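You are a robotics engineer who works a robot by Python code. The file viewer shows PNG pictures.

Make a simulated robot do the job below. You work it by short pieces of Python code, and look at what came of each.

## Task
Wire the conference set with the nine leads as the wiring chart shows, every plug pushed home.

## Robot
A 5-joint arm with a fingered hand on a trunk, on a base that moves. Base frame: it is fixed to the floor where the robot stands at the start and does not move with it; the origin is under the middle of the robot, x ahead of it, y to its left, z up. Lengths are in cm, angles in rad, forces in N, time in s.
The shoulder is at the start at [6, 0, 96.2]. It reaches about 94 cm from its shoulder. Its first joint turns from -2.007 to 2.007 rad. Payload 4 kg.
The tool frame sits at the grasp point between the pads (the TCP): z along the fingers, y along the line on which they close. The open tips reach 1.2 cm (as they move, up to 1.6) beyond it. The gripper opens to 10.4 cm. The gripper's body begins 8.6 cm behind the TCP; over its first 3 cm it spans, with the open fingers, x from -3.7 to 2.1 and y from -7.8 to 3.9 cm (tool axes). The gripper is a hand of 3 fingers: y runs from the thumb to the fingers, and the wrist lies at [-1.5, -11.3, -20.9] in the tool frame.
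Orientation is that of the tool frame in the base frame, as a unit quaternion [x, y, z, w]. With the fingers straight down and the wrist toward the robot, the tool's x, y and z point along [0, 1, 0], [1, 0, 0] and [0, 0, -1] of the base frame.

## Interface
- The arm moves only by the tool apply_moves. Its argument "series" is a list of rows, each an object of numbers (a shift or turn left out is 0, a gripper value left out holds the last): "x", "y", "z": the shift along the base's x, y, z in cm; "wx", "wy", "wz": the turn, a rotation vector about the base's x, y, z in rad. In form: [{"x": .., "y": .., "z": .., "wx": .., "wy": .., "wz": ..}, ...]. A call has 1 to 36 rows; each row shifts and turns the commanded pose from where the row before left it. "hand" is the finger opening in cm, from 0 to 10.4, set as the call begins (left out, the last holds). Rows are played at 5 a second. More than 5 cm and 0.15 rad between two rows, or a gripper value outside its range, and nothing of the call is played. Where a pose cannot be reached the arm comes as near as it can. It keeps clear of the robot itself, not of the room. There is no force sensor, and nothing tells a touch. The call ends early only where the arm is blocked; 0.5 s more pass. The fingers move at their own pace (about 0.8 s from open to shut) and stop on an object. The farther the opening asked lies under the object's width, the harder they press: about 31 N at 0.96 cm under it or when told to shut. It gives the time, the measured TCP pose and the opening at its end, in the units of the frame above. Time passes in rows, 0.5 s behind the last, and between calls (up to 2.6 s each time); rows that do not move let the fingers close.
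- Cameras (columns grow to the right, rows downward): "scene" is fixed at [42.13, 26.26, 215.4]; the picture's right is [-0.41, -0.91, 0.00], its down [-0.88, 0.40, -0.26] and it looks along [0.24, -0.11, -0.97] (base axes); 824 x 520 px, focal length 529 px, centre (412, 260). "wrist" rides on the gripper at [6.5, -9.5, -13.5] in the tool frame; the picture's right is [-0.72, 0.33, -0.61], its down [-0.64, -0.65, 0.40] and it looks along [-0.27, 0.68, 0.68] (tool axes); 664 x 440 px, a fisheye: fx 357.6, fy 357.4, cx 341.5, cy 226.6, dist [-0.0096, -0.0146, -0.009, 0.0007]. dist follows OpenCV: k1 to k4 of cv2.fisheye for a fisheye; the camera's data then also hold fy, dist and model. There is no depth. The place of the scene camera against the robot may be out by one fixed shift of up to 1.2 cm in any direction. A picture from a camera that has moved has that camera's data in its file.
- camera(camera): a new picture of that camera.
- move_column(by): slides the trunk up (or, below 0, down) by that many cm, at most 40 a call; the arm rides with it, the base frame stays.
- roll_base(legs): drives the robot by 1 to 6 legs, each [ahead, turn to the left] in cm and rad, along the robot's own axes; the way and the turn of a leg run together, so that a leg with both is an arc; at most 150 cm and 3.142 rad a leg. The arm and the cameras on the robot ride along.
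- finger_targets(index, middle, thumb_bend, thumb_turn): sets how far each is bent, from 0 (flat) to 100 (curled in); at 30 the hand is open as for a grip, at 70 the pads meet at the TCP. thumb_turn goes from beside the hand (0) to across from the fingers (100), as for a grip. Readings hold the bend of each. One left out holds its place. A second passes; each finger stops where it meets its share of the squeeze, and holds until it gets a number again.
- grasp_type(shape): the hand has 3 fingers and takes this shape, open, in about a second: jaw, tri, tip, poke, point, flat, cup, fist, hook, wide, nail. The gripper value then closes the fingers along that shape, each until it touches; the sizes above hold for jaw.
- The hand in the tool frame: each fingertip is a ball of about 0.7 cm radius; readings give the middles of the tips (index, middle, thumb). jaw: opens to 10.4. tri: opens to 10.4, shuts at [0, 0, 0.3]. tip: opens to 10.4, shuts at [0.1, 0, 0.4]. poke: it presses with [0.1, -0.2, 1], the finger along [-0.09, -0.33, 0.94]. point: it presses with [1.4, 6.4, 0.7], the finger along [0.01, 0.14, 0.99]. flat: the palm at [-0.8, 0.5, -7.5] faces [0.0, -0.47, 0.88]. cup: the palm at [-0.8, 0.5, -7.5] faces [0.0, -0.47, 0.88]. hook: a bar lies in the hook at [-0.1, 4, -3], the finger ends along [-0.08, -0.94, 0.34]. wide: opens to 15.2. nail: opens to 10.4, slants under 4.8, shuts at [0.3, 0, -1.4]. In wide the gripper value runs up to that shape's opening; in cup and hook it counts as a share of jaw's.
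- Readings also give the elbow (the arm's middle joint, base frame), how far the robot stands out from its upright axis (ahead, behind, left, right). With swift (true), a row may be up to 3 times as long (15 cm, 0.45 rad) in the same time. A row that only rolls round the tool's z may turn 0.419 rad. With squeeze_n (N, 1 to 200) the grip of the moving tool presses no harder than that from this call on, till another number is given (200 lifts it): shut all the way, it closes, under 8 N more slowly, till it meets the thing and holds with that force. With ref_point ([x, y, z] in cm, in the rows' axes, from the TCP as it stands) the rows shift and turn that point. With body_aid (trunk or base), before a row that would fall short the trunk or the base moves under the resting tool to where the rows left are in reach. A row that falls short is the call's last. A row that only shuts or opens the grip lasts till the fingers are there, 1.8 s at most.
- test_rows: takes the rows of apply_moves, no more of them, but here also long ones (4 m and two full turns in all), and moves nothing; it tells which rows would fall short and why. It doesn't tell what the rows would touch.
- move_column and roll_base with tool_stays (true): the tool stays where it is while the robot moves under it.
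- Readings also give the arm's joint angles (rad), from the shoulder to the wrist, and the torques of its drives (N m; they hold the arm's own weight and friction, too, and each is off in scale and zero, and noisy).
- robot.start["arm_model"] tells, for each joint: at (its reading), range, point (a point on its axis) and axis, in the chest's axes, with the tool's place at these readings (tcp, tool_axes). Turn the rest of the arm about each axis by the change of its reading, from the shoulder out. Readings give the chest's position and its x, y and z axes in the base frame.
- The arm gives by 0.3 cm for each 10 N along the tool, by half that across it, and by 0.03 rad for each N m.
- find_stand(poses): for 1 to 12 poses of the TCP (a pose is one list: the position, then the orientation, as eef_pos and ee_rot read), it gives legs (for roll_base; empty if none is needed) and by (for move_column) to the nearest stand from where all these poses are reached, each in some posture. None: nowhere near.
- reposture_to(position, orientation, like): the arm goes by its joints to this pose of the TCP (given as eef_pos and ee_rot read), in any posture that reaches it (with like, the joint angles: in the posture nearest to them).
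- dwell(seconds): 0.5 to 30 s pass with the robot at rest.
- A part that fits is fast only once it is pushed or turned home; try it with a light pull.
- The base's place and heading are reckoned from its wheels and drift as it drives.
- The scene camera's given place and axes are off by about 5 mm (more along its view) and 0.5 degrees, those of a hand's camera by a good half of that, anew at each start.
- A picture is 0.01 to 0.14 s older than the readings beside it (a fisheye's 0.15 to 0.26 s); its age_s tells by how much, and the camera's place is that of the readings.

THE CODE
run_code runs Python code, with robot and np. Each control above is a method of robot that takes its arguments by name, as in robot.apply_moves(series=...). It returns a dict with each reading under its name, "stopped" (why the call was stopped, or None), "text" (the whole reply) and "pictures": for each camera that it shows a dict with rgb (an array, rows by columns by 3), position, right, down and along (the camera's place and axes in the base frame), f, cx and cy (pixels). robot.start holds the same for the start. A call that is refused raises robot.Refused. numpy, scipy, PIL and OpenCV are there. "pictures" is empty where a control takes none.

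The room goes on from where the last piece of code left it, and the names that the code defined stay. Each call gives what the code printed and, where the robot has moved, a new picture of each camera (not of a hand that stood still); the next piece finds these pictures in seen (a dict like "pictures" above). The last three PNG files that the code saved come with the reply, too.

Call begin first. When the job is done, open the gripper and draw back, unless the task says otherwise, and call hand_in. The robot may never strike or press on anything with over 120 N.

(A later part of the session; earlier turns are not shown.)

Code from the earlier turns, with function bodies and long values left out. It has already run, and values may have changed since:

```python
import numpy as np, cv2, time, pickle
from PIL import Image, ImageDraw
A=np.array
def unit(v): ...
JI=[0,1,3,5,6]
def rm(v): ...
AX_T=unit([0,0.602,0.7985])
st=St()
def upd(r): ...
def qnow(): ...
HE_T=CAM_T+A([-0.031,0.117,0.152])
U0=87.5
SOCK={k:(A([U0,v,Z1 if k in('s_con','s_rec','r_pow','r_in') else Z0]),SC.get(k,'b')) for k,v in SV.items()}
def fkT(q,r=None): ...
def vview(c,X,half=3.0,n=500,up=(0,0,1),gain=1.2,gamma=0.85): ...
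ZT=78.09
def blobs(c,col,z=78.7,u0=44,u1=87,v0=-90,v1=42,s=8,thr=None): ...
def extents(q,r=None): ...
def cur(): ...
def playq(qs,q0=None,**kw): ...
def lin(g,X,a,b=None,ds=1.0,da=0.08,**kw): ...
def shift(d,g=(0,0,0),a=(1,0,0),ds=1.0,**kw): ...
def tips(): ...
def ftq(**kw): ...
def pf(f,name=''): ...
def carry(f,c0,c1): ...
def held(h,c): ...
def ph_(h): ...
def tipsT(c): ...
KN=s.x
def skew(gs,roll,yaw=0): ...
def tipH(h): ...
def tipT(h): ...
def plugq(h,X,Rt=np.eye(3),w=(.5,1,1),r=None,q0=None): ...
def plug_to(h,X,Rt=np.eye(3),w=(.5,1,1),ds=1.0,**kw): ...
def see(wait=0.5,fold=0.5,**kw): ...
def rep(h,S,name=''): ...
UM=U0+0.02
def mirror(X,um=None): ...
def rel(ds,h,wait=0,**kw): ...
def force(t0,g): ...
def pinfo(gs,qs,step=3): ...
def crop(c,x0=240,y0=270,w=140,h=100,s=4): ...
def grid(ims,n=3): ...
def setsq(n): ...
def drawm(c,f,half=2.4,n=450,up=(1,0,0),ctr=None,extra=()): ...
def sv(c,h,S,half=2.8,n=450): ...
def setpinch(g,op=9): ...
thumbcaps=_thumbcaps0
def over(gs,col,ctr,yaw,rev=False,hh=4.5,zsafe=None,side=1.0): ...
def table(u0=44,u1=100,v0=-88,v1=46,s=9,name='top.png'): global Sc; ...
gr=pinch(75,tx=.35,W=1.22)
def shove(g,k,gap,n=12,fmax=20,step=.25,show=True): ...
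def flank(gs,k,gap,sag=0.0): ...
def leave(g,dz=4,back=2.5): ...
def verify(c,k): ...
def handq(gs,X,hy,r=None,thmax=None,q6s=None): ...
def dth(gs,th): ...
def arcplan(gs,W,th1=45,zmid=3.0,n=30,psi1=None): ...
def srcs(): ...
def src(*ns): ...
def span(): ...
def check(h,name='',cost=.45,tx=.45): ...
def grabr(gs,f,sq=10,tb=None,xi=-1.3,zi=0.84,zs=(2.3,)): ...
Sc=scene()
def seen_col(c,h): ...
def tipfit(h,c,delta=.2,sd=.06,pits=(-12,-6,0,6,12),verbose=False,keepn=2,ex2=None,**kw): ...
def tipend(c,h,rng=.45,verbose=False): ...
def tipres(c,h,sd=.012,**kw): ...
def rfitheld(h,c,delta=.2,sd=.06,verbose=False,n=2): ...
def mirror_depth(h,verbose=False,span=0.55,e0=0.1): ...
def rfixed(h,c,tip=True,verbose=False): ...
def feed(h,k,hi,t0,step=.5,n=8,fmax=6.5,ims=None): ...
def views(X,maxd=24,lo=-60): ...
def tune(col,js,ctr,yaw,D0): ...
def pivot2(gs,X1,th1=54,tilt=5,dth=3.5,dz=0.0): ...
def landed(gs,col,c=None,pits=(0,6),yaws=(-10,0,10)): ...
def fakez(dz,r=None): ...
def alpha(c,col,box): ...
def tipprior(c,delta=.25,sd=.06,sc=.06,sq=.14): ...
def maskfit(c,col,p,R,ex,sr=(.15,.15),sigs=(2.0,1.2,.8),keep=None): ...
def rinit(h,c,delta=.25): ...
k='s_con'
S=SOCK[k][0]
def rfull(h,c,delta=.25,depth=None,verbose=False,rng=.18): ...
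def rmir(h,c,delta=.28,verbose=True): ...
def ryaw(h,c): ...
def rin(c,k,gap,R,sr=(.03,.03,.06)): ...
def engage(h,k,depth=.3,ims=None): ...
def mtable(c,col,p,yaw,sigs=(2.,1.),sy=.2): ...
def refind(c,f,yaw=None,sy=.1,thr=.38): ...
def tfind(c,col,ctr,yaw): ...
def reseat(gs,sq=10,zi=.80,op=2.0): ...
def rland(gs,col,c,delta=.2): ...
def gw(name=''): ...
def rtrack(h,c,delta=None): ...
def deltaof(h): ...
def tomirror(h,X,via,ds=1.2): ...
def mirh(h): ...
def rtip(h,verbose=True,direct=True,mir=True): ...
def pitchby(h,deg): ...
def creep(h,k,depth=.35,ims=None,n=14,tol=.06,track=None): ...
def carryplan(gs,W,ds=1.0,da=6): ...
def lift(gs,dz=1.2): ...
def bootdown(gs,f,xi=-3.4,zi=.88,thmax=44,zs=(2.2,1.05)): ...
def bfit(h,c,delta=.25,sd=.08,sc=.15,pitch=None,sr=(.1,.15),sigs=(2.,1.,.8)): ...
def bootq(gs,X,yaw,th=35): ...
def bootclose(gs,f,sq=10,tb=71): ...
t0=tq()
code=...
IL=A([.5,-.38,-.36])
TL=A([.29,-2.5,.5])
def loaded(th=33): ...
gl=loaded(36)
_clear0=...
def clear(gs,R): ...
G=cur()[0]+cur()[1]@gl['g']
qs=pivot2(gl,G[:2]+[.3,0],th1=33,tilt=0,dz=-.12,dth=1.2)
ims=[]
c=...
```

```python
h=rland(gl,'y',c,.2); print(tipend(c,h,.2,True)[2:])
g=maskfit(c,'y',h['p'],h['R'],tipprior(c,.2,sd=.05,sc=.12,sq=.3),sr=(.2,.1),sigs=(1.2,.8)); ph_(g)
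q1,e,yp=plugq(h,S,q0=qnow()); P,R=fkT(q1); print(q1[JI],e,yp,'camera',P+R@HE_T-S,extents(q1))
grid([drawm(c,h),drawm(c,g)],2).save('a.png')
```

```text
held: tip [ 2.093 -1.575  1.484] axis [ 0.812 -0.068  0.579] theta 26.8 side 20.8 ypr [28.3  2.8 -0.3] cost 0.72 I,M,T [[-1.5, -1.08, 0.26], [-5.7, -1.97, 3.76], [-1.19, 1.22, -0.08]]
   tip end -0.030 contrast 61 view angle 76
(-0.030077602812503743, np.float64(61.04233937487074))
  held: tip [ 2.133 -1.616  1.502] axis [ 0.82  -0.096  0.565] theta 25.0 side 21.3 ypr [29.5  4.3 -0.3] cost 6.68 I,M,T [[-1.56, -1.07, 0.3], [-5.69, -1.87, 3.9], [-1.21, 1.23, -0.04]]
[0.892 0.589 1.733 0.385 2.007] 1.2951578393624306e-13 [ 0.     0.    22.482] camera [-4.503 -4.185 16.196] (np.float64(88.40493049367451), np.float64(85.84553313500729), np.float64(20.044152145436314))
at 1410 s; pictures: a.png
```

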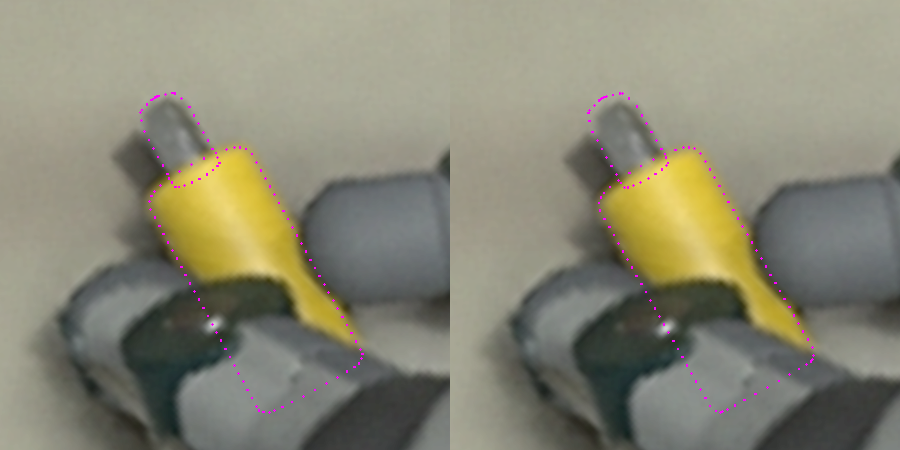

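```python
G=cur()[0]+cur()[1]@gr['g']; qs=pivot2(gr,G[:2]+[.2,0],th1=46,tilt=-1,dz=0.03,dth=1.5); playq(qs); c=see(); gw(str(np.round(tipsT(c)[[0,2],2]-ZT,2))); ims=[crop(c,250,260,130,120,4)]
shift([0,0,1.5],g=gr['g'],a=gr['y'],ds=.3); c=see(); gw(); h=rland(gr,'y',c,.25); tipend(c,h,.2,True); ims.append(drawm(c,h)); grid(ims,2).save('a.png')
```

```text
[1.12 0.8 ] width 0.91 bend [75.0, 100.0, 69.0, 99.0] [ 0.47 -0.47 -0.39] [ 0.24 -2.7   0.6 ] span 2.45
 width 0.91 bend [75.0, 100.0, 70.0, 99.0] [ 0.48 -0.48 -0.43] [ 0.2  -2.58  0.58] span 2.35
  held: tip [ 1.818 -0.901  1.847] axis [0.691 0.206 0.693] theta 45.9 side 19.4 ypr [16.   0.9  0. ] cost 0.99 I,M,T [[-1.47, -1.06, 0.43], [-6.12, -2.51, 3.01], [-1.39, 1.25, 0.03]]
   tip end +0.013 contrast 89 view angle 61
at 1416 s; pictures: scene, wrist, a.png
```

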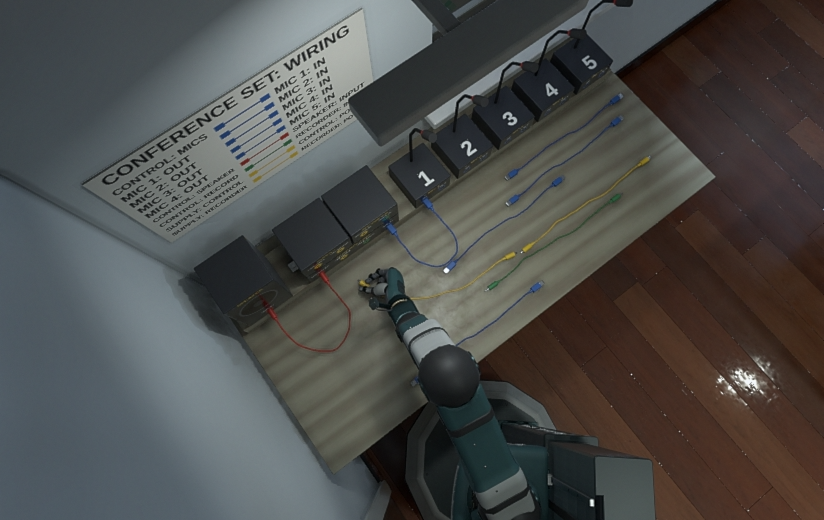

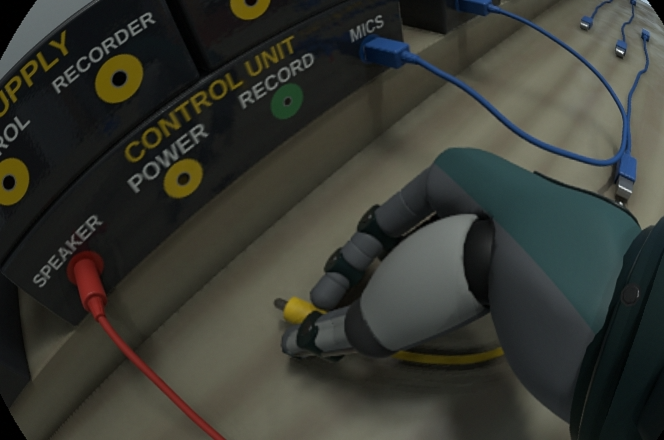

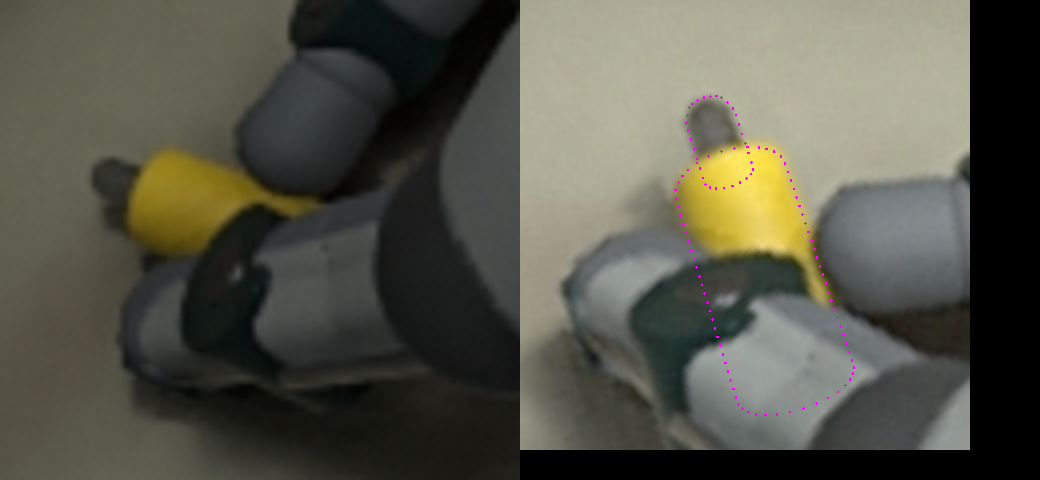

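```python
code='''
if '_thumbcaps1' not in globals(): _thumbcaps1=thumbcaps
def thumbcaps(c):
    cp=_thumbcaps1(c); T=A(c['r']['fingertips'],float)[2]; s=float(np.clip((T[2]-.42)/.15,0,1.6))
    if s>0 and 'DIPO' in globals():
        o=T+DIPO+A([0,.25*(s-1),0]); X=c['P']+c['R']@o; cp=cp+[(X,X+c['R']@A([-.3,-.1,-1.2]),.72)]
    return cp
'''
open('lib79.py','w').write(code); exec(code)
X=h['p']+h['R'][:,0]*(h['D']['Lt']-2.2)/2; w=unit(X-c['position']); r_=unit(np.cross(w,(1,0,0))); d_=np.cross(w,r_); sc=4.8/450
Y=X+r_*((745-520)-225)*sc+d_*(318-225)*sc; Y=c['position']+(Y-c['position'])*(1-1.4/np.linalg.norm(Y-c['position'])); DIPO=c['R'].T@(Y-c['P'])-tips()[2]; print(DIPO)
h=rland(gr,'y',c,.25); tipend(c,h,.2,True); ims=[drawm(c,h)]
X0=tipT(h); h=tomirror(h,S+[-.7,-3.0,-2.0],[X0+[0,0,3],[83.5,13,87.5]]); c=h['c']; tipend(c,h,.2,True)
grid(ims+[drawm(c,h,half=3.5,n=450,ctr=tipT(h)+[1,0,0]),drawm(c,h,half=1.6,n=450)],3).save('a.png')
```

```text
[ 0.141  0.448 -1.17 ]
  held: tip [ 1.812 -0.897  1.87 ] axis [0.684 0.195 0.703] theta 46.2 side 19.9 ypr [16.8  0.4  0. ] cost 0.39 I,M,T [[-1.5, -1.04, 0.43], [-6.19, -2.41, 2.97], [-1.39, 1.28, 0.03]]
   tip end +0.012 contrast 90 view angle 60
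q [ 0.951  0.572  2.015 -0.195  1.83 ] roll 23 rows 10 zmin 78.6 umax 84.4 vmax 17.3
up width 0.91 bend [75.0, 100.0, 70.0, 99.0] [ 0.48 -0.48 -0.43] [ 0.2  -2.58  0.58] span 2.35
  held: tip [ 2.205 -1.298  1.479] axis [0.848 0.024 0.53 ] theta 28.4 side 23.2 ypr [-0.1 16.7 22.6] cost 0.40 I,M,T [[-1.5, -1.03, 0.45], [-5.46, -1.97, 4.17], [-1.26, 1.27, 0.03]]
   tip end -0.109 contrast 38 view angle 76
   mirror e 0.49 contrast 28 text 12 at z 93.55 [-2  1 11 26 46 64 70 62 48 38 34 33 31 26 18  9  4  2  1  1  1]
   mirror e 0.03 contrast 28 text 6 at z 93.54 [47 63 70 63 50 39 35 33 31 27 19 10  4  2  0 -1 -1 -1 -1 -1 -1]
   mirror e 0.01 contrast 28 text 5 at z 93.55 [51 66 70 61 47 38 34 33 31 26 18  9  4  2  0 -1 -1 -1 -1 -1 -1]
  held: tip [ 2.119 -1.168  1.74 ] axis [0.849 0.012 0.529] theta 28.0 side 23.6 ypr [ 0.2  0.7 24.1] cost 0.38 I,M,T [[-1.58, -0.95, 0.76], [-5.53, -1.83, 4.5], [-1.31, 1.35, 0.33]]
delta 0.57 tip-X [ 0.08  0.11 -0.17]
 width 0.91 bend [75.0, 100.0, 70.0, 99.0] [ 0.48 -0.48 -0.43] [ 0.2  -2.58  0.58] span 2.35
   tip end +0.046 contrast 33 view angle 77
at 1420 s; pictures: scene, wrist, a.png
```

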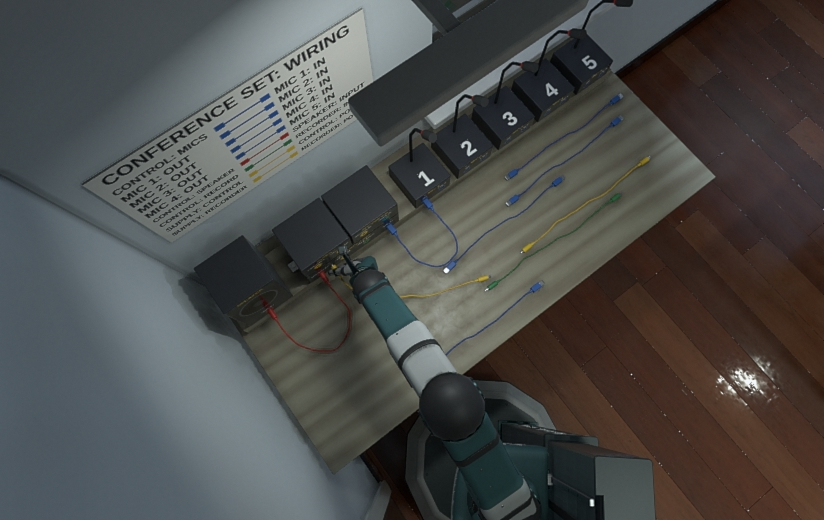

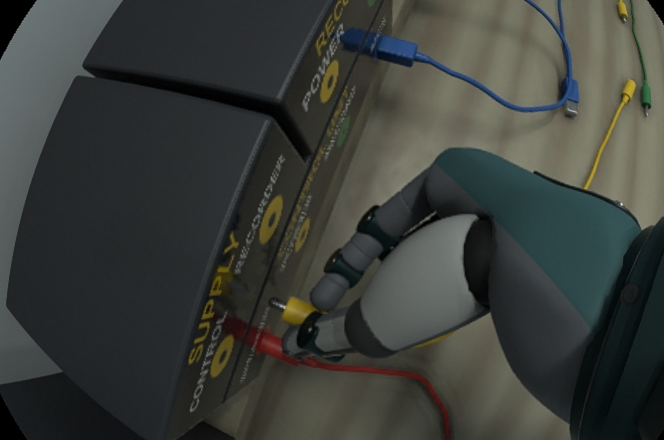

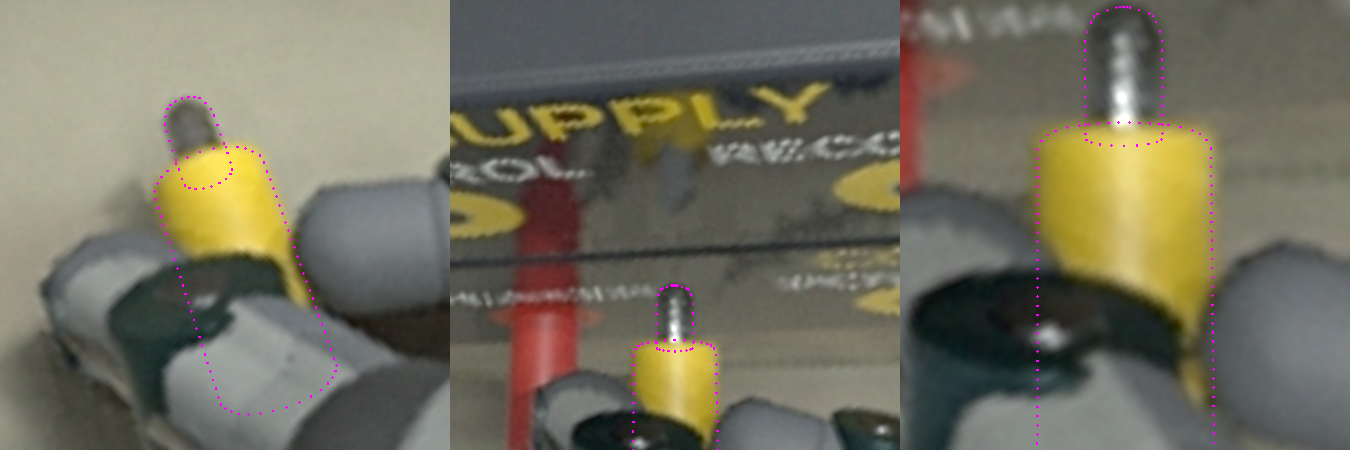

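```python
print(UM,U0)
def avgsee(n=5):
    c=see(); I=[c['rgb'].astype(np.float32)]+[robot.camera(camera='wrist')['pictures']['wrist']['rgb'].astype(np.float32) for _ in range(n-1)]
    c['avg']=np.mean(I,0); c['rgb']=np.round(c['avg']).astype(np.uint8); return c
hA=h; Rt=rm([0,-np.radians(25),0]); plug_to(h,S+[-.7,-3.0,-.9],Rt,ds=.4); c=avgsee(); gw(); g=ryaw(h,c); ph_(g); print(np.degrees(np.arcsin(unit(g['p']-c['position'])[0]))); mirror_depth(g,True,e0=0,span=.6); tipend(c,g,.2,True)
gm=mirh(g); I,pr=vview(c,gm['p']-gm['R'][:,0]*.8,3,700,(0,0,1),2.6,.9); d=ImageDraw.Draw(I)
def dot(X,col=(255,0,255),r=1.2): q=pr(X); d.ellipse([q[0]-r,q[1]-r,q[0]+r,q[1]+r],fill=col)
for t in np.linspace(0,6.28,30):
    for x,r_ in((0,.62),(0,.275),(.68,.275)): dot(mirror(g['p']+g['R']@A([x,r_*np.cos(t),r_*np.sin(t)])))
for T in tipsT(c)[[0,2]]:
    w=unit(mirror(T)-c['position']); a=unit(np.cross(w,[0,0,1])); b=np.cross(w,a)
    for t in np.linspace(0,6.28,24): dot(mirror(T)+.7*(a*np.cos(t)+b*np.sin(t)),(0,255,255))
grid([I,vview(c,gm['p']-gm['R'][:,0]*.8,3,700,(0,0,1),2.6,.9)[0]],2).save('a.png')
```

```text
87.52 87.5
 width 0.9 bend [75.0, 100.0, 70.0, 99.0] [ 0.48 -0.48 -0.43] [ 0.2  -2.58  0.58] span 2.35
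  held: tip [ 2.13  -1.159  1.738] axis [0.849 0.011 0.528] theta 27.9 side 23.7 ypr [-0.  25.  22.5] cost 0.60 I,M,T [[-1.59, -0.93, 0.75], [-5.54, -1.82, 4.5], [-1.32, 1.36, 0.33]]
35.96988595934028
   mirror e 0.01 contrast 21 text 7 at z 92.30 [-1  0  0  2  7 10 14 17 19 17  9  0 -3 -3 -3 -3 -2 -2 -2 -2 -2]
   tip end -0.000 contrast 89 view angle 77
at 1422 s; pictures: scene, wrist, a.png
```

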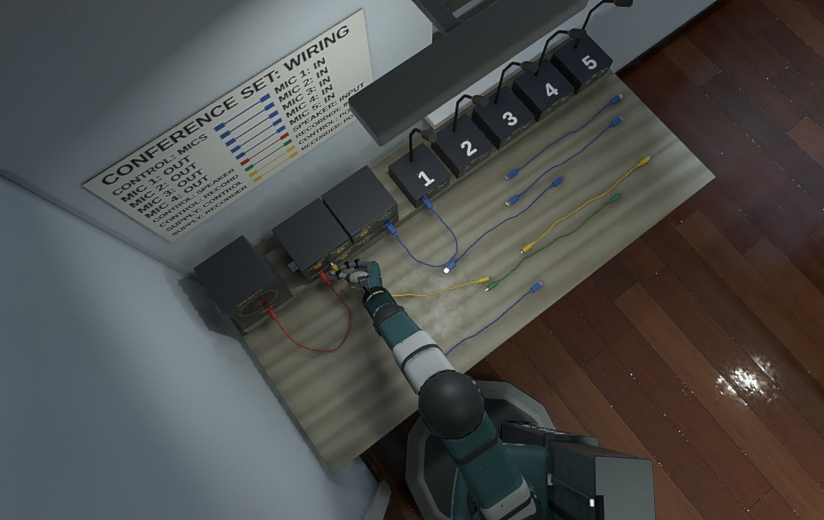

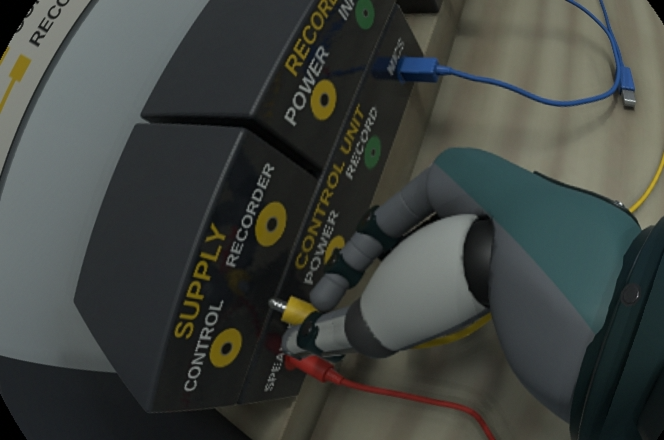

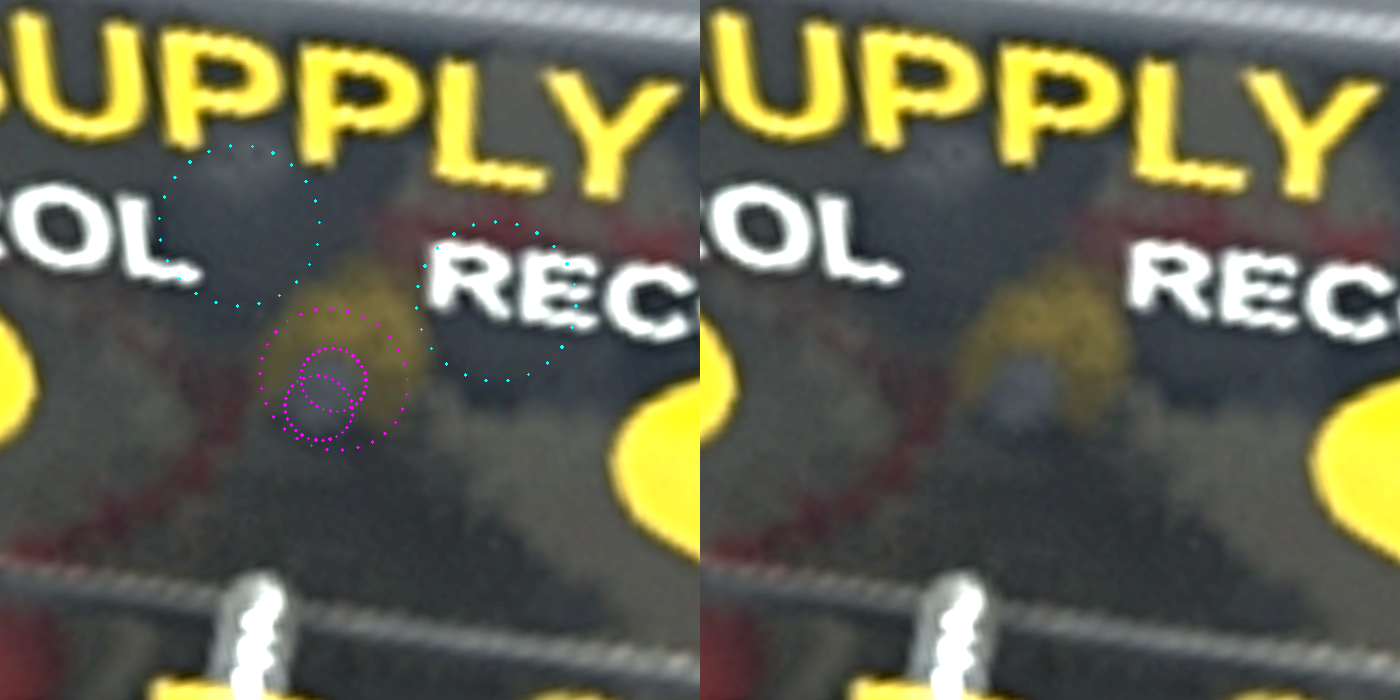

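```python
code='''
def creep(h,k,depth=.3,ims=None,n=14,tol=.06,track=None,dz=0,dy=0):
    """small steps into the socket, each only when the tip is on the axis; halts at the first resistance"""
    S=SOCK[k][0]+A([0,dy,dz]); track=track or ryaw; c=h['c']; g0=tipH(h); w0=st.r['grip_width']; t0=None; g=h; h0=h; ok=False
    for j in range(n):
        d=S-tipT(held(dict(h0,**dict(zip('pR',carry(h0,h0['c'],c)))),c)); lat=np.linalg.norm(d[1:])
        if -d[0]>depth: ok=True; break
        s=min(d[0]-.05,.3) if d[0]>.2 else (.12 if lat<tol or d[0]<-.2 else 0)
        rel([[s,*np.clip(d[1:]*(.75 if d[0]>-.2 else .3),-.15,.15)]],h0); c=see(); t0=tq() if t0 is None else t0; g=track(h0,c); m=tipH(g)-g0; mv=c['R']@m; F=force(t0,g0)
        print('  tip-S',np.round(tipT(g)-S,2),'shift in hand',np.round(mv,2),'width',st.r['grip_width'],'F',np.round(F,1),'cost %.2f'%g['med'])
        if ims is not None: ims.append(sv(c,g,S,half=1.6,n=300))
        if d[0]>.2: h0=g; g0=tipH(g)
        elif np.linalg.norm(mv)>.13 or st.r['grip_width']<w0-.05 or (F[0]>1.2 and mv[0]<-.025): print('  resistance'); break
    return h0,g,t0,ok
'''
open('lib80.py','w').write(code); exec(code)
h=g; plug_to(h,S+[-.9,-3,-2.6],ds=.4); plug_to(h,S+[-.7,-3,-2.6],ds=.4); c=see(); h=ryaw(h,c); ph_(h); mirror_depth(h,True,e0=0,span=.4)
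plug_to(h,S+[-.9,0,0],ds=.4); c=see(); h=ryaw(h,c); rep(h,S); gw()
ims=[]; h,g,t0,ok=creep(h,k,ims=ims); grid(ims,5).save('a.png'); print(ok)
```

```text
held: tip [ 2.024 -1.196  1.721] axis [0.846 0.003 0.532] theta 27.8 side 23.9 ypr [ 0.7 -0.2 24.2] cost 0.24 I,M,T [[-1.36, -1.08, 0.7], [-5.47, -1.8, 4.51], [-1.18, 1.28, 0.32]]
   mirror e 0.55 contrast 0 text 2 at z 92.89 [20 19 13  8  5  5  5  5  5  6  6  6  6  6  6  6  6  6  6  6  6]
 tip-socket [-0.84 -0.1   0.04] ypr [-4.6 -1.1 25.9] tipH [ 2.1  -1.09  1.69] cost 0.41 tq [  0.83 -11.57  -4.77  -0.86] rings 3
 width 0.79 bend [75.0, 100.0, 70.0, 99.0] [ 0.58 -0.34 -0.32] [ 0.21 -2.52  0.61] span 2.40
  tip-S [-0.55 -0.03 -0.01] shift in hand [0.02 0.03 0.01] width 0.79 F [ 0.  0. -0.] cost 0.43
  tip-S [-0.15 -0.05  0.02] shift in hand [ 0.1  -0.06  0.01] width 0.79 F [-0.3 -0.   0.2] cost 0.59
  tip-S [-0.12 -0.04 -0.01] shift in hand [-0.02 -0.06 -0.02] width 0.79 F [-0.3 -0.1  0.3] cost 0.62
  tip-S [ 0.05 -0.07 -0.03] shift in hand [ 0.01 -0.    0.  ] width 0.79 F [-0.4 -0.   0.5] cost 0.54
  tip-S [ 0.05 -0.07 -0.03] shift in hand [0.01 0.   0.  ] width 0.79 F [0.1 0.1 0.1] cost 0.67
  tip-S [ 0.03 -0.04  0.08] shift in hand [ 0.   -0.1  -0.02] width 0.79 F [ 0.2 -0.  -0.1] cost 0.67
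  tip-S [ 0.11 -0.06 -0.05] shift in hand [ 0.02 -0.08 -0.01] width 0.79 F [-0.2 -0.1  0.3] cost 0.75
  tip-S [ 0.17 -0.1  -0.01] shift in hand [ 0.1  -0.06  0.01] width 0.79 F [-0.4  0.1  0.4] cost 0.59
  tip-S [ 0.27  0.04 -0.02] shift in hand [ 0.02 -0.08 -0.01] width 0.79 F [-0.4 -0.   0.6] cost 0.63
  tip-S [ 0.31 -0.03  0.02] shift in hand [-0.02 -0.03 -0.01] width 0.79 F [-0.6 -0.1  0.6] cost 0.56
True
at 1438 s; pictures: scene, wrist, a.png
```

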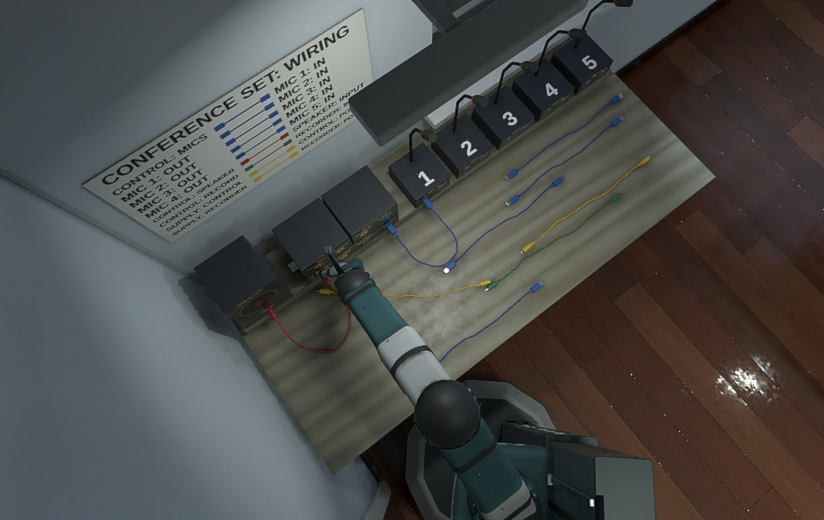

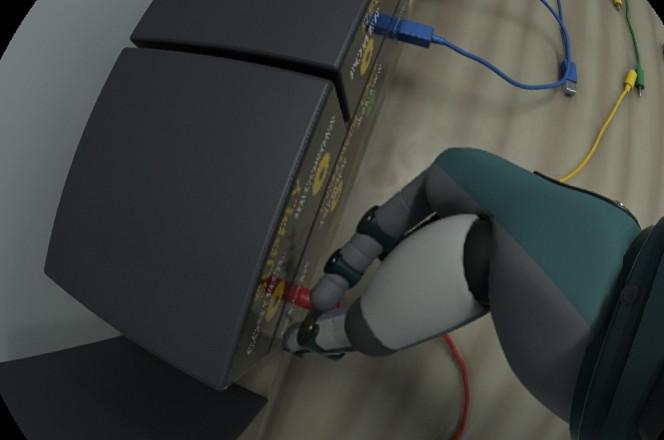

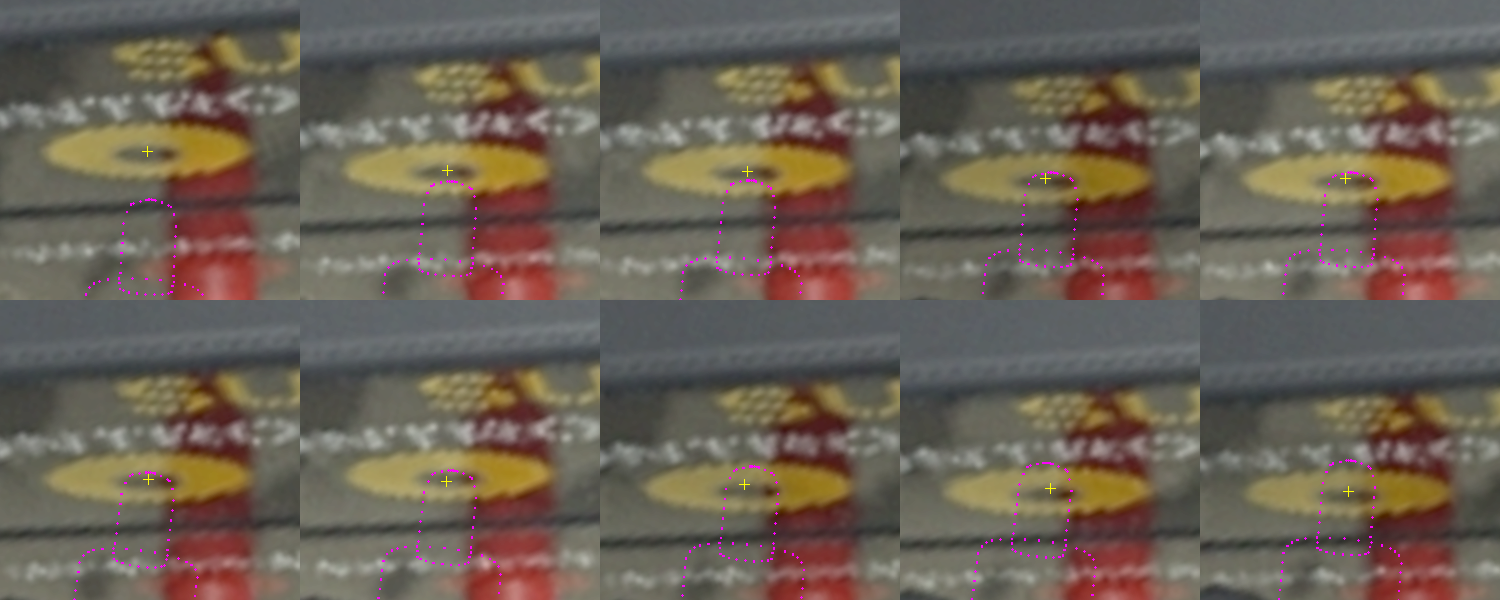

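```python
shift([-8,-5,5],g=gr['g'],a=gr['d'],ds=1.5); shift([-4,-14,0],g=gr['g'],a=gr['d'],ds=3); setsq(200)
print(set(cc['r'].get('shape') for cc in st.log))
table(50,95,-30,35,14); print(blobs(Sc,'y',u0=50,u1=88,v0=-25,v1=35))
r=upd(robot.grasp_type(shape='nail')); print(r['fingertips'],r.get('bend'),r['grip_width']); ims=[]
for w_ in (4.0,2.3,1.2,0.6):
    r=upd(robot.apply_moves(series=[dict(x=0)]*3,hand=w_)); print(w_,r['fingertips'],r.get('bend'),r['grip_width']); c=see(); ims.append(crop(c,220,150,300,260,2))
grid(ims,4).save('a.png')
```

```text
{'jaw', 'tri', 'tip', 'nail', 'fingers'}
[(array([ 61.512, -15.541]), np.float64(70.70660245402225), 2.328125)]
[[0.13, 5.83, 0.19], [-0.86, -0.49, -4.83], [0.0, -5.91, 0.21]] [32.0, 94.0, 33.0, 97.0] 9.22
4.0 [[0.13, 2.73, -1.39], [-0.89, -0.41, -4.79], [0.05, -2.83, -1.46]] [65.0, 93.0, 43.0, 100.0] 3.99
2.3 [[0.17, 1.89, -1.36], [-0.89, -0.41, -4.79], [0.17, -1.96, -1.44]] [71.0, 93.0, 50.0, 100.0] 2.21
1.2 [[0.39, 1.36, -1.42], [-0.89, -0.41, -4.79], [0.4, -1.34, -1.47]] [74.0, 93.0, 50.0, 100.0] 1.12
0.6 [[0.33, 1.07, -1.28], [-0.89, -0.41, -4.79], [0.25, -1.1, -1.56]] [74.0, 93.0, 50.0, 100.0] 0.59
at 1451 s; pictures: scene, wrist, top.png
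```

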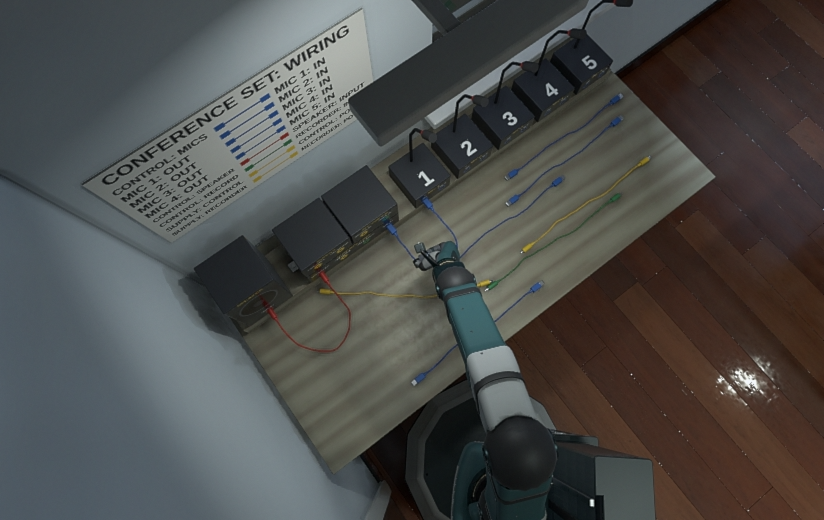

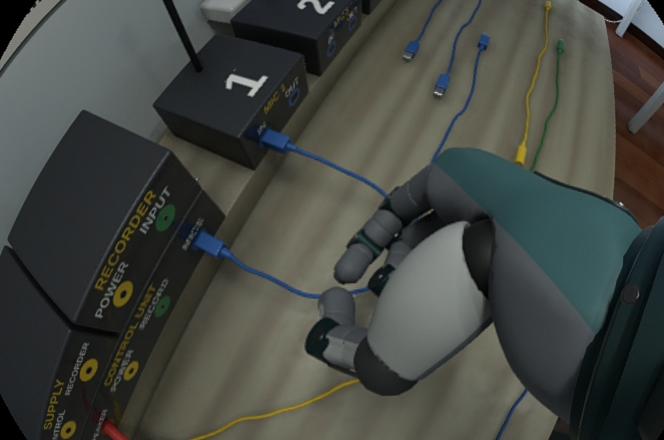

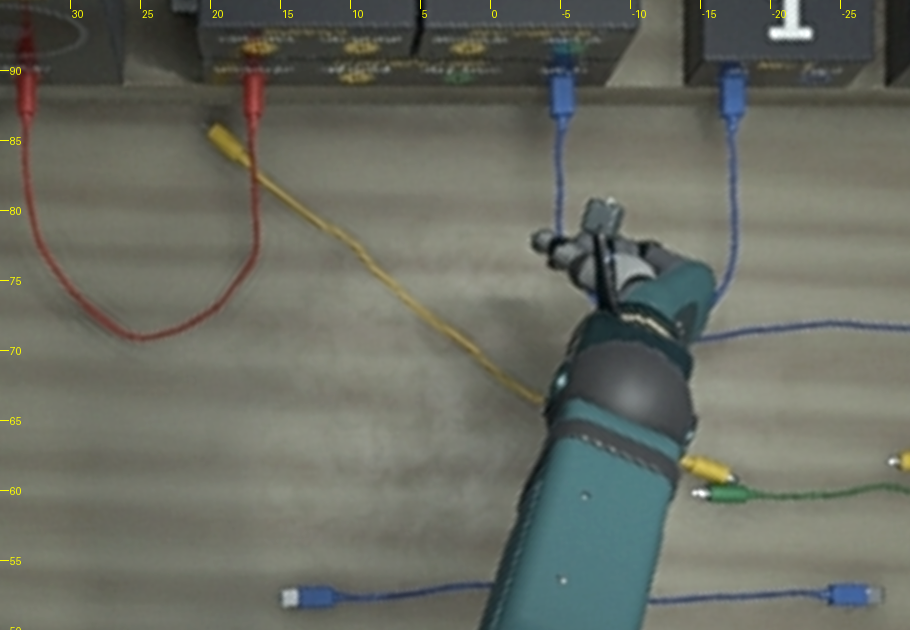

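```python
ims=[]
for j,cc in enumerate(st.log[:70]):
    r_=cc['r']
    if 'P' in cc: 
        T=A(r_['fingertips']); print(j,r_['time_s'],r_.get('shape'),'w',r_['grip_width'],r_.get('bend'),T[0],T[2],np.round(tipsT(cc)[[0,2]].mean(0),1),np.round(cc['R'][:,2],2))
    else: print(j,r_['time_s'],r_.get('shape'),r_['grip_width'])
    if r_.get('shape')=='nail' and j<70: ims.append(crop(cc,220,180,240,220,1))
grid(ims,6).save('b.png')
```

```text
0 6.3 jaw 10.34
1 8.0 jaw 10.34
2 10.6 jaw 10.34
3 13.0 jaw 10.34
4 15.7 jaw 10.34
5 21.4 jaw 10.34
6 60.0 jaw 1.53
7 68.8 tip 1.52
8 77.5 nail 1.54
9 86.3 tri 1.35
10 90.8 fingers 5.85
11 92.2 fingers 4.1
12 93.6 fingers 3.62
13 95.0 fingers 3.49
14 102.2 jaw 10.19
15 103.8 jaw 10.19
16 106.0 jaw 10.19
17 107.7 jaw 10.19
18 127.7 jaw w 10.19 [32.0, 30.0, 31.0, 97.0] [0.51 5.49 0.38] [ 0.04 -5.91  0.14] [70.2  2.7 92.5] [ 0.69  0.56 -0.46]
19 135.8 tip w 3.17 [57.0, 93.0, 58.0, 100.0] [-0.06  2.31  0.41] [ 0.03 -2.45  0.38] [69.6 15.3 83.8] [-0.01  0.06 -1.  ]
20 137.3 tip w 3.17 [57.0, 93.0, 58.0, 100.0] [-0.06  2.31  0.41] [ 0.03 -2.45  0.38] [69.4 15.2 79.8] [-0.01  0.05 -1.  ]
21 138.6 tip w 3.17 [58.0, 93.0, 58.0, 100.0] [-0.06  2.31  0.41] [ 0.03 -2.45  0.38] [69.5 15.2 78.9] [-0.01  0.06 -1.  ]
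22 140.8 tip w 0.43 [68.0, 98.0, 67.0, 100.0] [0.29 0.96 0.43] [-0.31 -1.08  0.26] [69.5 15.2 78.9] [-0.01  0.06 -1.  ]
23 144.4 tip w 3.38 [56.0, 93.0, 56.0, 100.0] [-0.01  2.35  0.44] [ 0.04 -2.52  0.34] [69.5 15.3 78.9] [-0.01  0.06 -1.  ]
24 145.9 tip w 3.49 [56.0, 93.0, 56.0, 100.0] [-0.01  2.35  0.44] [ 0.04 -2.52  0.34] [69.5 15.3 82.7] [-0.01  0.05 -1.  ]
25 149.8 tri w 3.35 [57.0, 57.0, 57.0, 100.0] [0.85 2.34 0.37] [ 0.04 -2.43  0.35] [69.5 15.7 82.8] [-0.01  0.05 -1.  ]
26 151.2 tri w 3.35 [57.0, 57.0, 57.0, 100.0] [0.85 2.34 0.37] [ 0.04 -2.43  0.35] [69.5 16.  79.8] [ 0.01 -0.03 -1.  ]
27 152.5 tri w 3.33 [57.0, 57.0, 57.0, 100.0] [0.85 2.34 0.37] [ 0.04 -2.43  0.35] [69.6 16.  78.9] [ 0.01 -0.03 -1.  ]
28 154.8 tri w 0.61 [68.0, 68.0, 65.0, 100.0] [0.88 0.8  0.41] [-0.07 -1.36  0.32] [69.4 15.9 78.9] [ 0.01 -0.03 -1.  ]
29 156.4 tri w 0.59 [68.0, 68.0, 65.0, 100.0] [0.88 0.8  0.41] [-0.07 -1.36  0.32] [69.2 15.9 81.2] [ 0.01 -0.03 -1.  ]
30 157.8 fingers w 0.85 [67.0, 69.0, 66.0, 100.0] [0.77 1.03 0.49] [-0.01 -1.36  0.28] [69.3 15.9 81.2] [ 0.01 -0.03 -1.  ]
31 159.5 fingers w 1.18 [67.0, 69.0, 64.0, 100.0] [0.77 1.03 0.49] [ 0.05 -1.59  0.22] [69.2 15.9 81.2] [ 0.01 -0.03 -1.  ]
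32 232.6 fingers w 3.98 [70.0, 70.0, 43.0, 99.0] [0.68 0.72 0.44] [-0.06 -4.74  0.33] [64.7 22.4 94.9] [ 0.16  0.01 -0.99]
33 241.3 fingers w 2.47 [78.0, 78.0, 46.0, 99.0] [ 0.5  -0.98 -0.99] [ 0.02 -4.75  0.31] [59.6 -2.  84.5] [ 0.48  0.02 -0.88]
34 242.7 fingers w 2.47 [78.0, 78.0, 46.0, 99.0] [ 0.5  -0.98 -0.99] [ 0.02 -4.75  0.31] [59.  -2.1 80.8] [ 0.48 -0.01 -0.88]
35 244.1 fingers w 2.47 [78.0, 78.0, 46.0, 99.0] [ 0.5  -0.98 -0.99] [ 0.02 -4.75  0.31] [58.9 -2.3 79.9] [ 0.48 -0.02 -0.88]
36 245.3 fingers w 2.47 [78.0, 78.0, 46.0, 99.0] [ 0.5  -0.98 -0.99] [ 0.02 -4.75  0.31] [58.9 -2.3 79.8] [ 0.48 -0.01 -0.88]
37 246.4 fingers w 2.47 [78.0, 79.0, 46.0, 99.0] [ 0.5  -0.98 -0.99] [ 0.02 -4.75  0.31] [58.7 -2.2 79.6] [ 0.48 -0.01 -0.88]
38 248.6 fingers w 2.31 [75.0, 76.0, 53.0, 99.0] [ 0.56 -0.37 -0.4 ] [-0.03 -4.18  0.35] [58.6 -2.  80.5] [ 0.48 -0.01 -0.88]
39 251.1 fingers w 2.05 [76.0, 75.0, 55.0, 99.0] [ 0.61 -0.61 -0.59] [-0.05 -3.97  0.27] [58.7 -2.1 80.4] [ 0.32  0.05 -0.95]
40 252.3 fingers w 2.05 [76.0, 75.0, 55.0, 99.0] [ 0.61 -0.61 -0.59] [-0.05 -3.97  0.27] [58.7 -2.1 79.5] [ 0.32  0.04 -0.95]
41 253.4 fingers w 2.05 [76.0, 75.0, 55.0, 99.0] [ 0.61 -0.61 -0.59] [-0.05 -3.97  0.27] [58.6 -2.  79.2] [ 0.31  0.05 -0.95]
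42 254.6 fingers w 2.05 [76.0, 75.0, 55.0, 99.0] [ 0.61 -0.61 -0.59] [-0.05 -3.97  0.27] [58.8 -2.2 79.1] [ 0.31  0.05 -0.95]
43 256.6 fingers w 1.22 [76.0, 75.0, 57.0, 100.0] [ 0.5  -0.61 -0.44] [-0.15 -3.12  0.39] [58.5 -2.  78.8] [ 0.31  0.05 -0.95]
44 258.7 fingers w 1.13 [76.0, 74.0, 58.0, 100.0] [ 0.44 -0.5  -0.56] [-0.32 -2.85  0.38] [58.3 -1.9 79.8] [ 0.31  0.05 -0.95]
45 260.5 fingers w 1.23 [78.0, 77.0, 58.0, 100.0] [ 0.44 -0.93 -0.87] [-0.34 -3.18  0.33] [58.7 -1.9 80. ] [ 0.31  0.05 -0.95]
46 262.4 fingers w 1.23 [78.0, 78.0, 56.0, 100.0] [ 0.52 -0.86 -0.85] [-0.11 -3.19  0.41] [58.6 -2.1 80. ] [ 0.31  0.05 -0.95]
47 263.9 fingers w 1.35 [78.0, 79.0, 69.0, 100.0] [ 0.51 -0.93 -0.94] [-0.38 -3.09  0.41] [58.6 -2.  80. ] [ 0.31  0.05 -0.95]
48 265.3 fingers w 1.39 [79.0, 84.0, 56.0, 100.0] [ 0.53 -0.94 -1.21] [-0.21 -3.26  0.47] [58.7 -2.1 80.1] [ 0.31  0.05 -0.95]
49 270.1 fingers w 1.39 [79.0, 84.0, 56.0, 100.0] [ 0.52 -1.01 -1.37] [-0.21 -3.26  0.47] [62.4  0.6 82.5] [ 0.28  0.5  -0.82]
50 271.8 fingers w 1.39 [79.0, 84.0, 56.0, 100.0] [ 0.49 -1.1  -1.29] [-0.21 -3.26  0.47] [62.5  0.6 80.3] [ 0.28  0.5  -0.82]
51 273.1 fingers w 1.46 [80.0, 84.0, 56.0, 100.0] [ 0.4  -1.19 -1.34] [-0.05 -3.43  0.49] [62.3  0.6 79.6] [ 0.28  0.5  -0.82]
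52 274.1 fingers w 1.34 [78.0, 86.0, 56.0, 100.0] [ 0.49 -0.7  -1.  ] [-0.13 -3.18  0.42] [62.5  0.5 79.3] [ 0.28  0.5  -0.82]
53 275.9 fingers w 2.28 [79.0, 86.0, 43.0, 100.0] [ 0.45 -1.04 -1.3 ] [-0.01 -4.43  0.26] [62.3  1.2 80. ] [ 0.28  0.5  -0.82]
54 277.5 fingers w 1.8 [79.0, 86.0, 51.0, 100.0] [ 0.51 -1.08 -1.2 ] [-0.02 -4.03  0.3 ] [62.4  1.  83.8] [ 0.28  0.5  -0.82]
55 284.2 fingers w 1.1 [76.0, 100.0, 55.0, 100.0] [ 0.46 -0.66 -0.61] [-0.04 -2.98  0.27] [80.7  2.2 79.9] [ 0.43  0.49 -0.76]
56 285.2 fingers w 1.1 [76.0, 100.0, 55.0, 100.0] [ 0.46 -0.66 -0.61] [-0.04 -2.98  0.27] [80.6  1.9 79.4] [ 0.42  0.49 -0.77]
57 286.4 fingers w 1.15 [76.0, 100.0, 55.0, 100.0] [ 0.46 -0.66 -0.61] [-0.09 -3.05  0.36] [80.7  1.9 79.1] [ 0.42  0.49 -0.76]
58 287.5 fingers w 1.05 [76.0, 100.0, 55.0, 100.0] [ 0.46 -0.66 -0.61] [ 0.07 -2.88  0.37] [80.8  2.  79.1] [ 0.42  0.49 -0.76]
59 291.5 fingers w 1.1 [76.0, 100.0, 55.0, 100.0] [ 0.46 -0.66 -0.61] [ 0.09 -3.05  0.29] [80.8  2.2 79.8] [ 0.58  0.48 -0.66]
60 292.7 fingers w 1.1 [76.0, 100.0, 55.0, 100.0] [ 0.46 -0.66 -0.61] [ 0.09 -3.05  0.29] [80.7  2.  79.4] [ 0.58  0.48 -0.66]
61 293.8 fingers w 1.22 [76.0, 100.0, 55.0, 100.0] [ 0.46 -0.66 -0.61] [ 0.   -3.12  0.29] [80.7  2.1 79.1] [ 0.59  0.48 -0.65]
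62 295.0 fingers w 1.94 [76.0, 100.0, 51.0, 100.0] [ 0.46 -0.66 -0.61] [-0.26 -3.79  0.35] [80.5  2.4 78.9] [ 0.58  0.48 -0.66]
63 298.9 fingers w 1.34 [74.0, 100.0, 55.0, 100.0] [ 0.56 -0.18 -0.2 ] [-0.05 -2.99  0.25] [80.7  2.1 79.9] [ 0.56  0.47 -0.68]
64 300.0 fingers w 1.34 [74.0, 100.0, 55.0, 100.0] [ 0.56 -0.18 -0.2 ] [-0.05 -2.99  0.25] [80.8  2.  79.3] [ 0.56  0.47 -0.68]
65 301.1 fingers w 1.33 [74.0, 100.0, 56.0, 100.0] [ 0.56 -0.18 -0.2 ] [-0.04 -2.99  0.39] [80.8  2.  79. ] [ 0.57  0.46 -0.68]
66 302.3 fingers w 1.52 [74.0, 100.0, 55.0, 100.0] [ 0.56 -0.18 -0.2 ] [-0.05 -3.11  0.39] [80.7  2.4 79. ] [ 0.57  0.47 -0.68]
67 306.6 fingers w 1.05 [76.0, 100.0, 57.0, 100.0] [ 0.53 -0.67 -0.51] [ 0.04 -3.04  0.15] [80.   2.2 80. ] [ 0.52  0.5  -0.69]
68 307.8 fingers w 1.05 [76.0, 100.0, 57.0, 100.0] [ 0.53 -0.67 -0.51] [ 0.04 -3.04  0.15] [79.9  2.1 79.3] [ 0.52  0.5  -0.69]
69 308.9 fingers w 1.05 [76.0, 100.0, 57.0, 100.0] [ 0.53 -0.67 -0.51] [ 0.04 -3.04  0.15] [79.9  1.9 79.2] [ 0.52  0.5  -0.7 ]
at 1451 s; pictures: b.png
```

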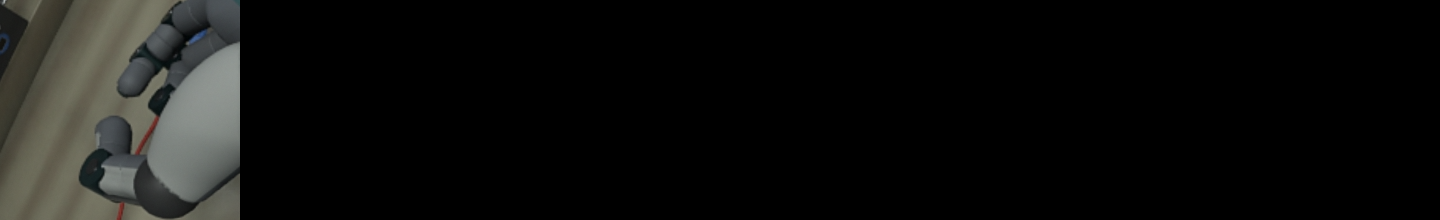

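```python
setpinch(gr,op=10); print(tips())
f=over(gr,'y',(61.6,-15.5),-110,zsafe=ZT+9,hh=5); c=f['c']; fg=tfind(c,'g',(59.7,-17),89); pf(fg)
grid([drawm(c,f,half=4,n=600),drawm(c,fg,half=4,n=600)],2).save('a.png')
```

```text
[[ 0.53 -0.4  -0.28]
 [-0.98 -0.65 -5.74]
 [ 0.35 -4.08  0.31]]
over: q [1.507 0.743 1.625 1.188 2.876] lean -7.1 mismatch 0.0
 front [ 60.828 -16.985  78.701] ypr [-110.5   -0.1   -0. ] n 1489 cost 0.26 sd [0.004 0.005 0.002] [0.  0.2 0.2]
 front [ 59.609 -15.673  78.701] ypr [89. -0. -0.] n 1546 cost 0.12 sd [0.011 0.009 0.002] [0.  0.2 0.5]
at 1461 s; pictures: scene, wrist, a.png
```

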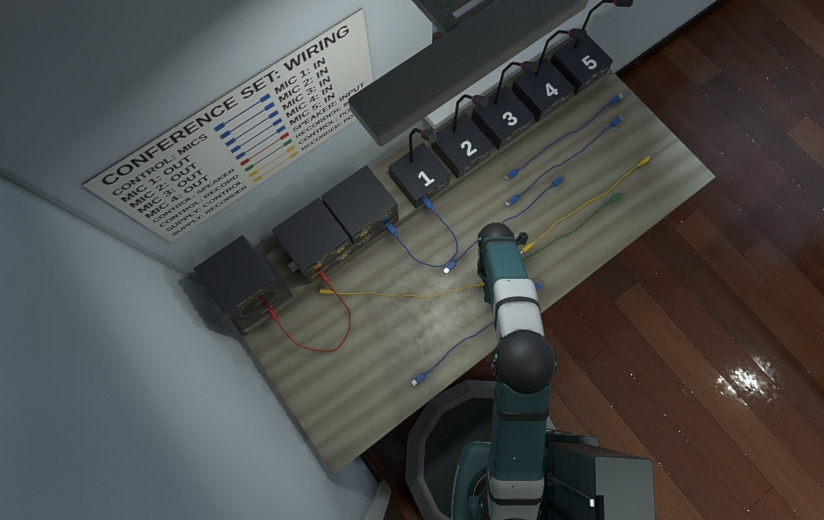

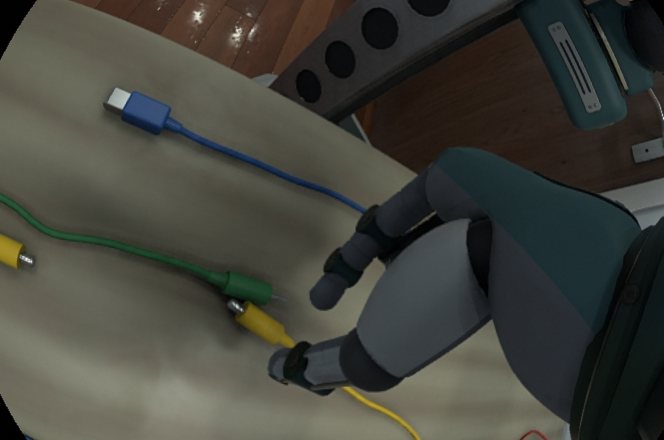

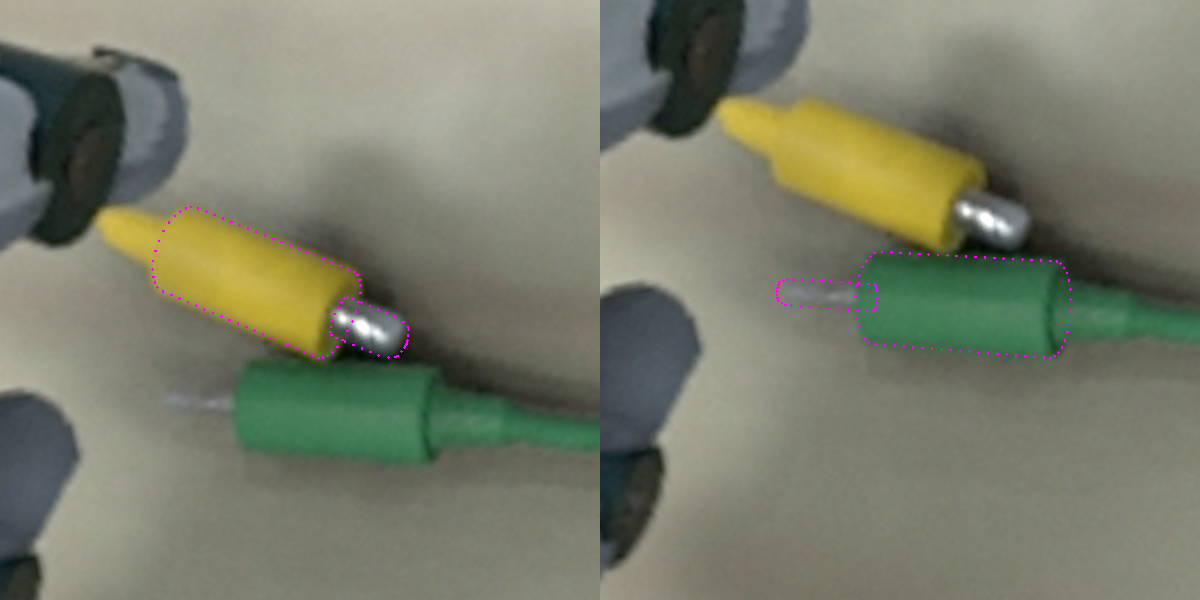

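```python
I=tips()[0]; lin(I,A([60.65,-13.0,ZT+2.5]),gr['y'],ds=1); ftq(thumb_bend=38); lin(I,A([60.65,-13.0,ZT+.95]),gr['y'],ds=.4); c=see(); print(np.round(tipsT(c)[[0,2]]-[0,0,ZT],2)); ims=[crop(c,180,200,240,200,2)]
lin(I,A([60.3,-14.3,ZT+.95]),gr['y'],ds=.4); lin(I,A([58.6,-15.6,ZT+.95]),gr['y'],ds=.4); lin(I,A([59.0,-15.0,ZT+3.5]),gr['y'],ds=.7); ftq(thumb_bend=gr['tb']-10); c=see(); ims.append(crop(c,180,200,240,200,2))
f=tfind(c,'y',f['ctr'],f['yaw']); pf(f); fg=tfind(c,'g',(58.6,-17.3),110); pf(fg); grid(ims,2).save('a.png')
```

```text
[[ 60.65 -13.03   0.96]
 [ 64.89 -14.75   1.59]]
 front [ 60.85  -16.997  78.7  ] ypr [-109.8   -0.1   -0. ] n 1532 cost 0.31 sd [0.004 0.006 0.002] [0.  0.2 0.2]
 front [ 57.357 -16.401  78.701] ypr [102.2   0.    0. ] n 1691 cost 0.06 sd [0.01  0.01  0.002] [0.  0.2 0.4]
at 1471 s; pictures: scene, wrist, a.png
```

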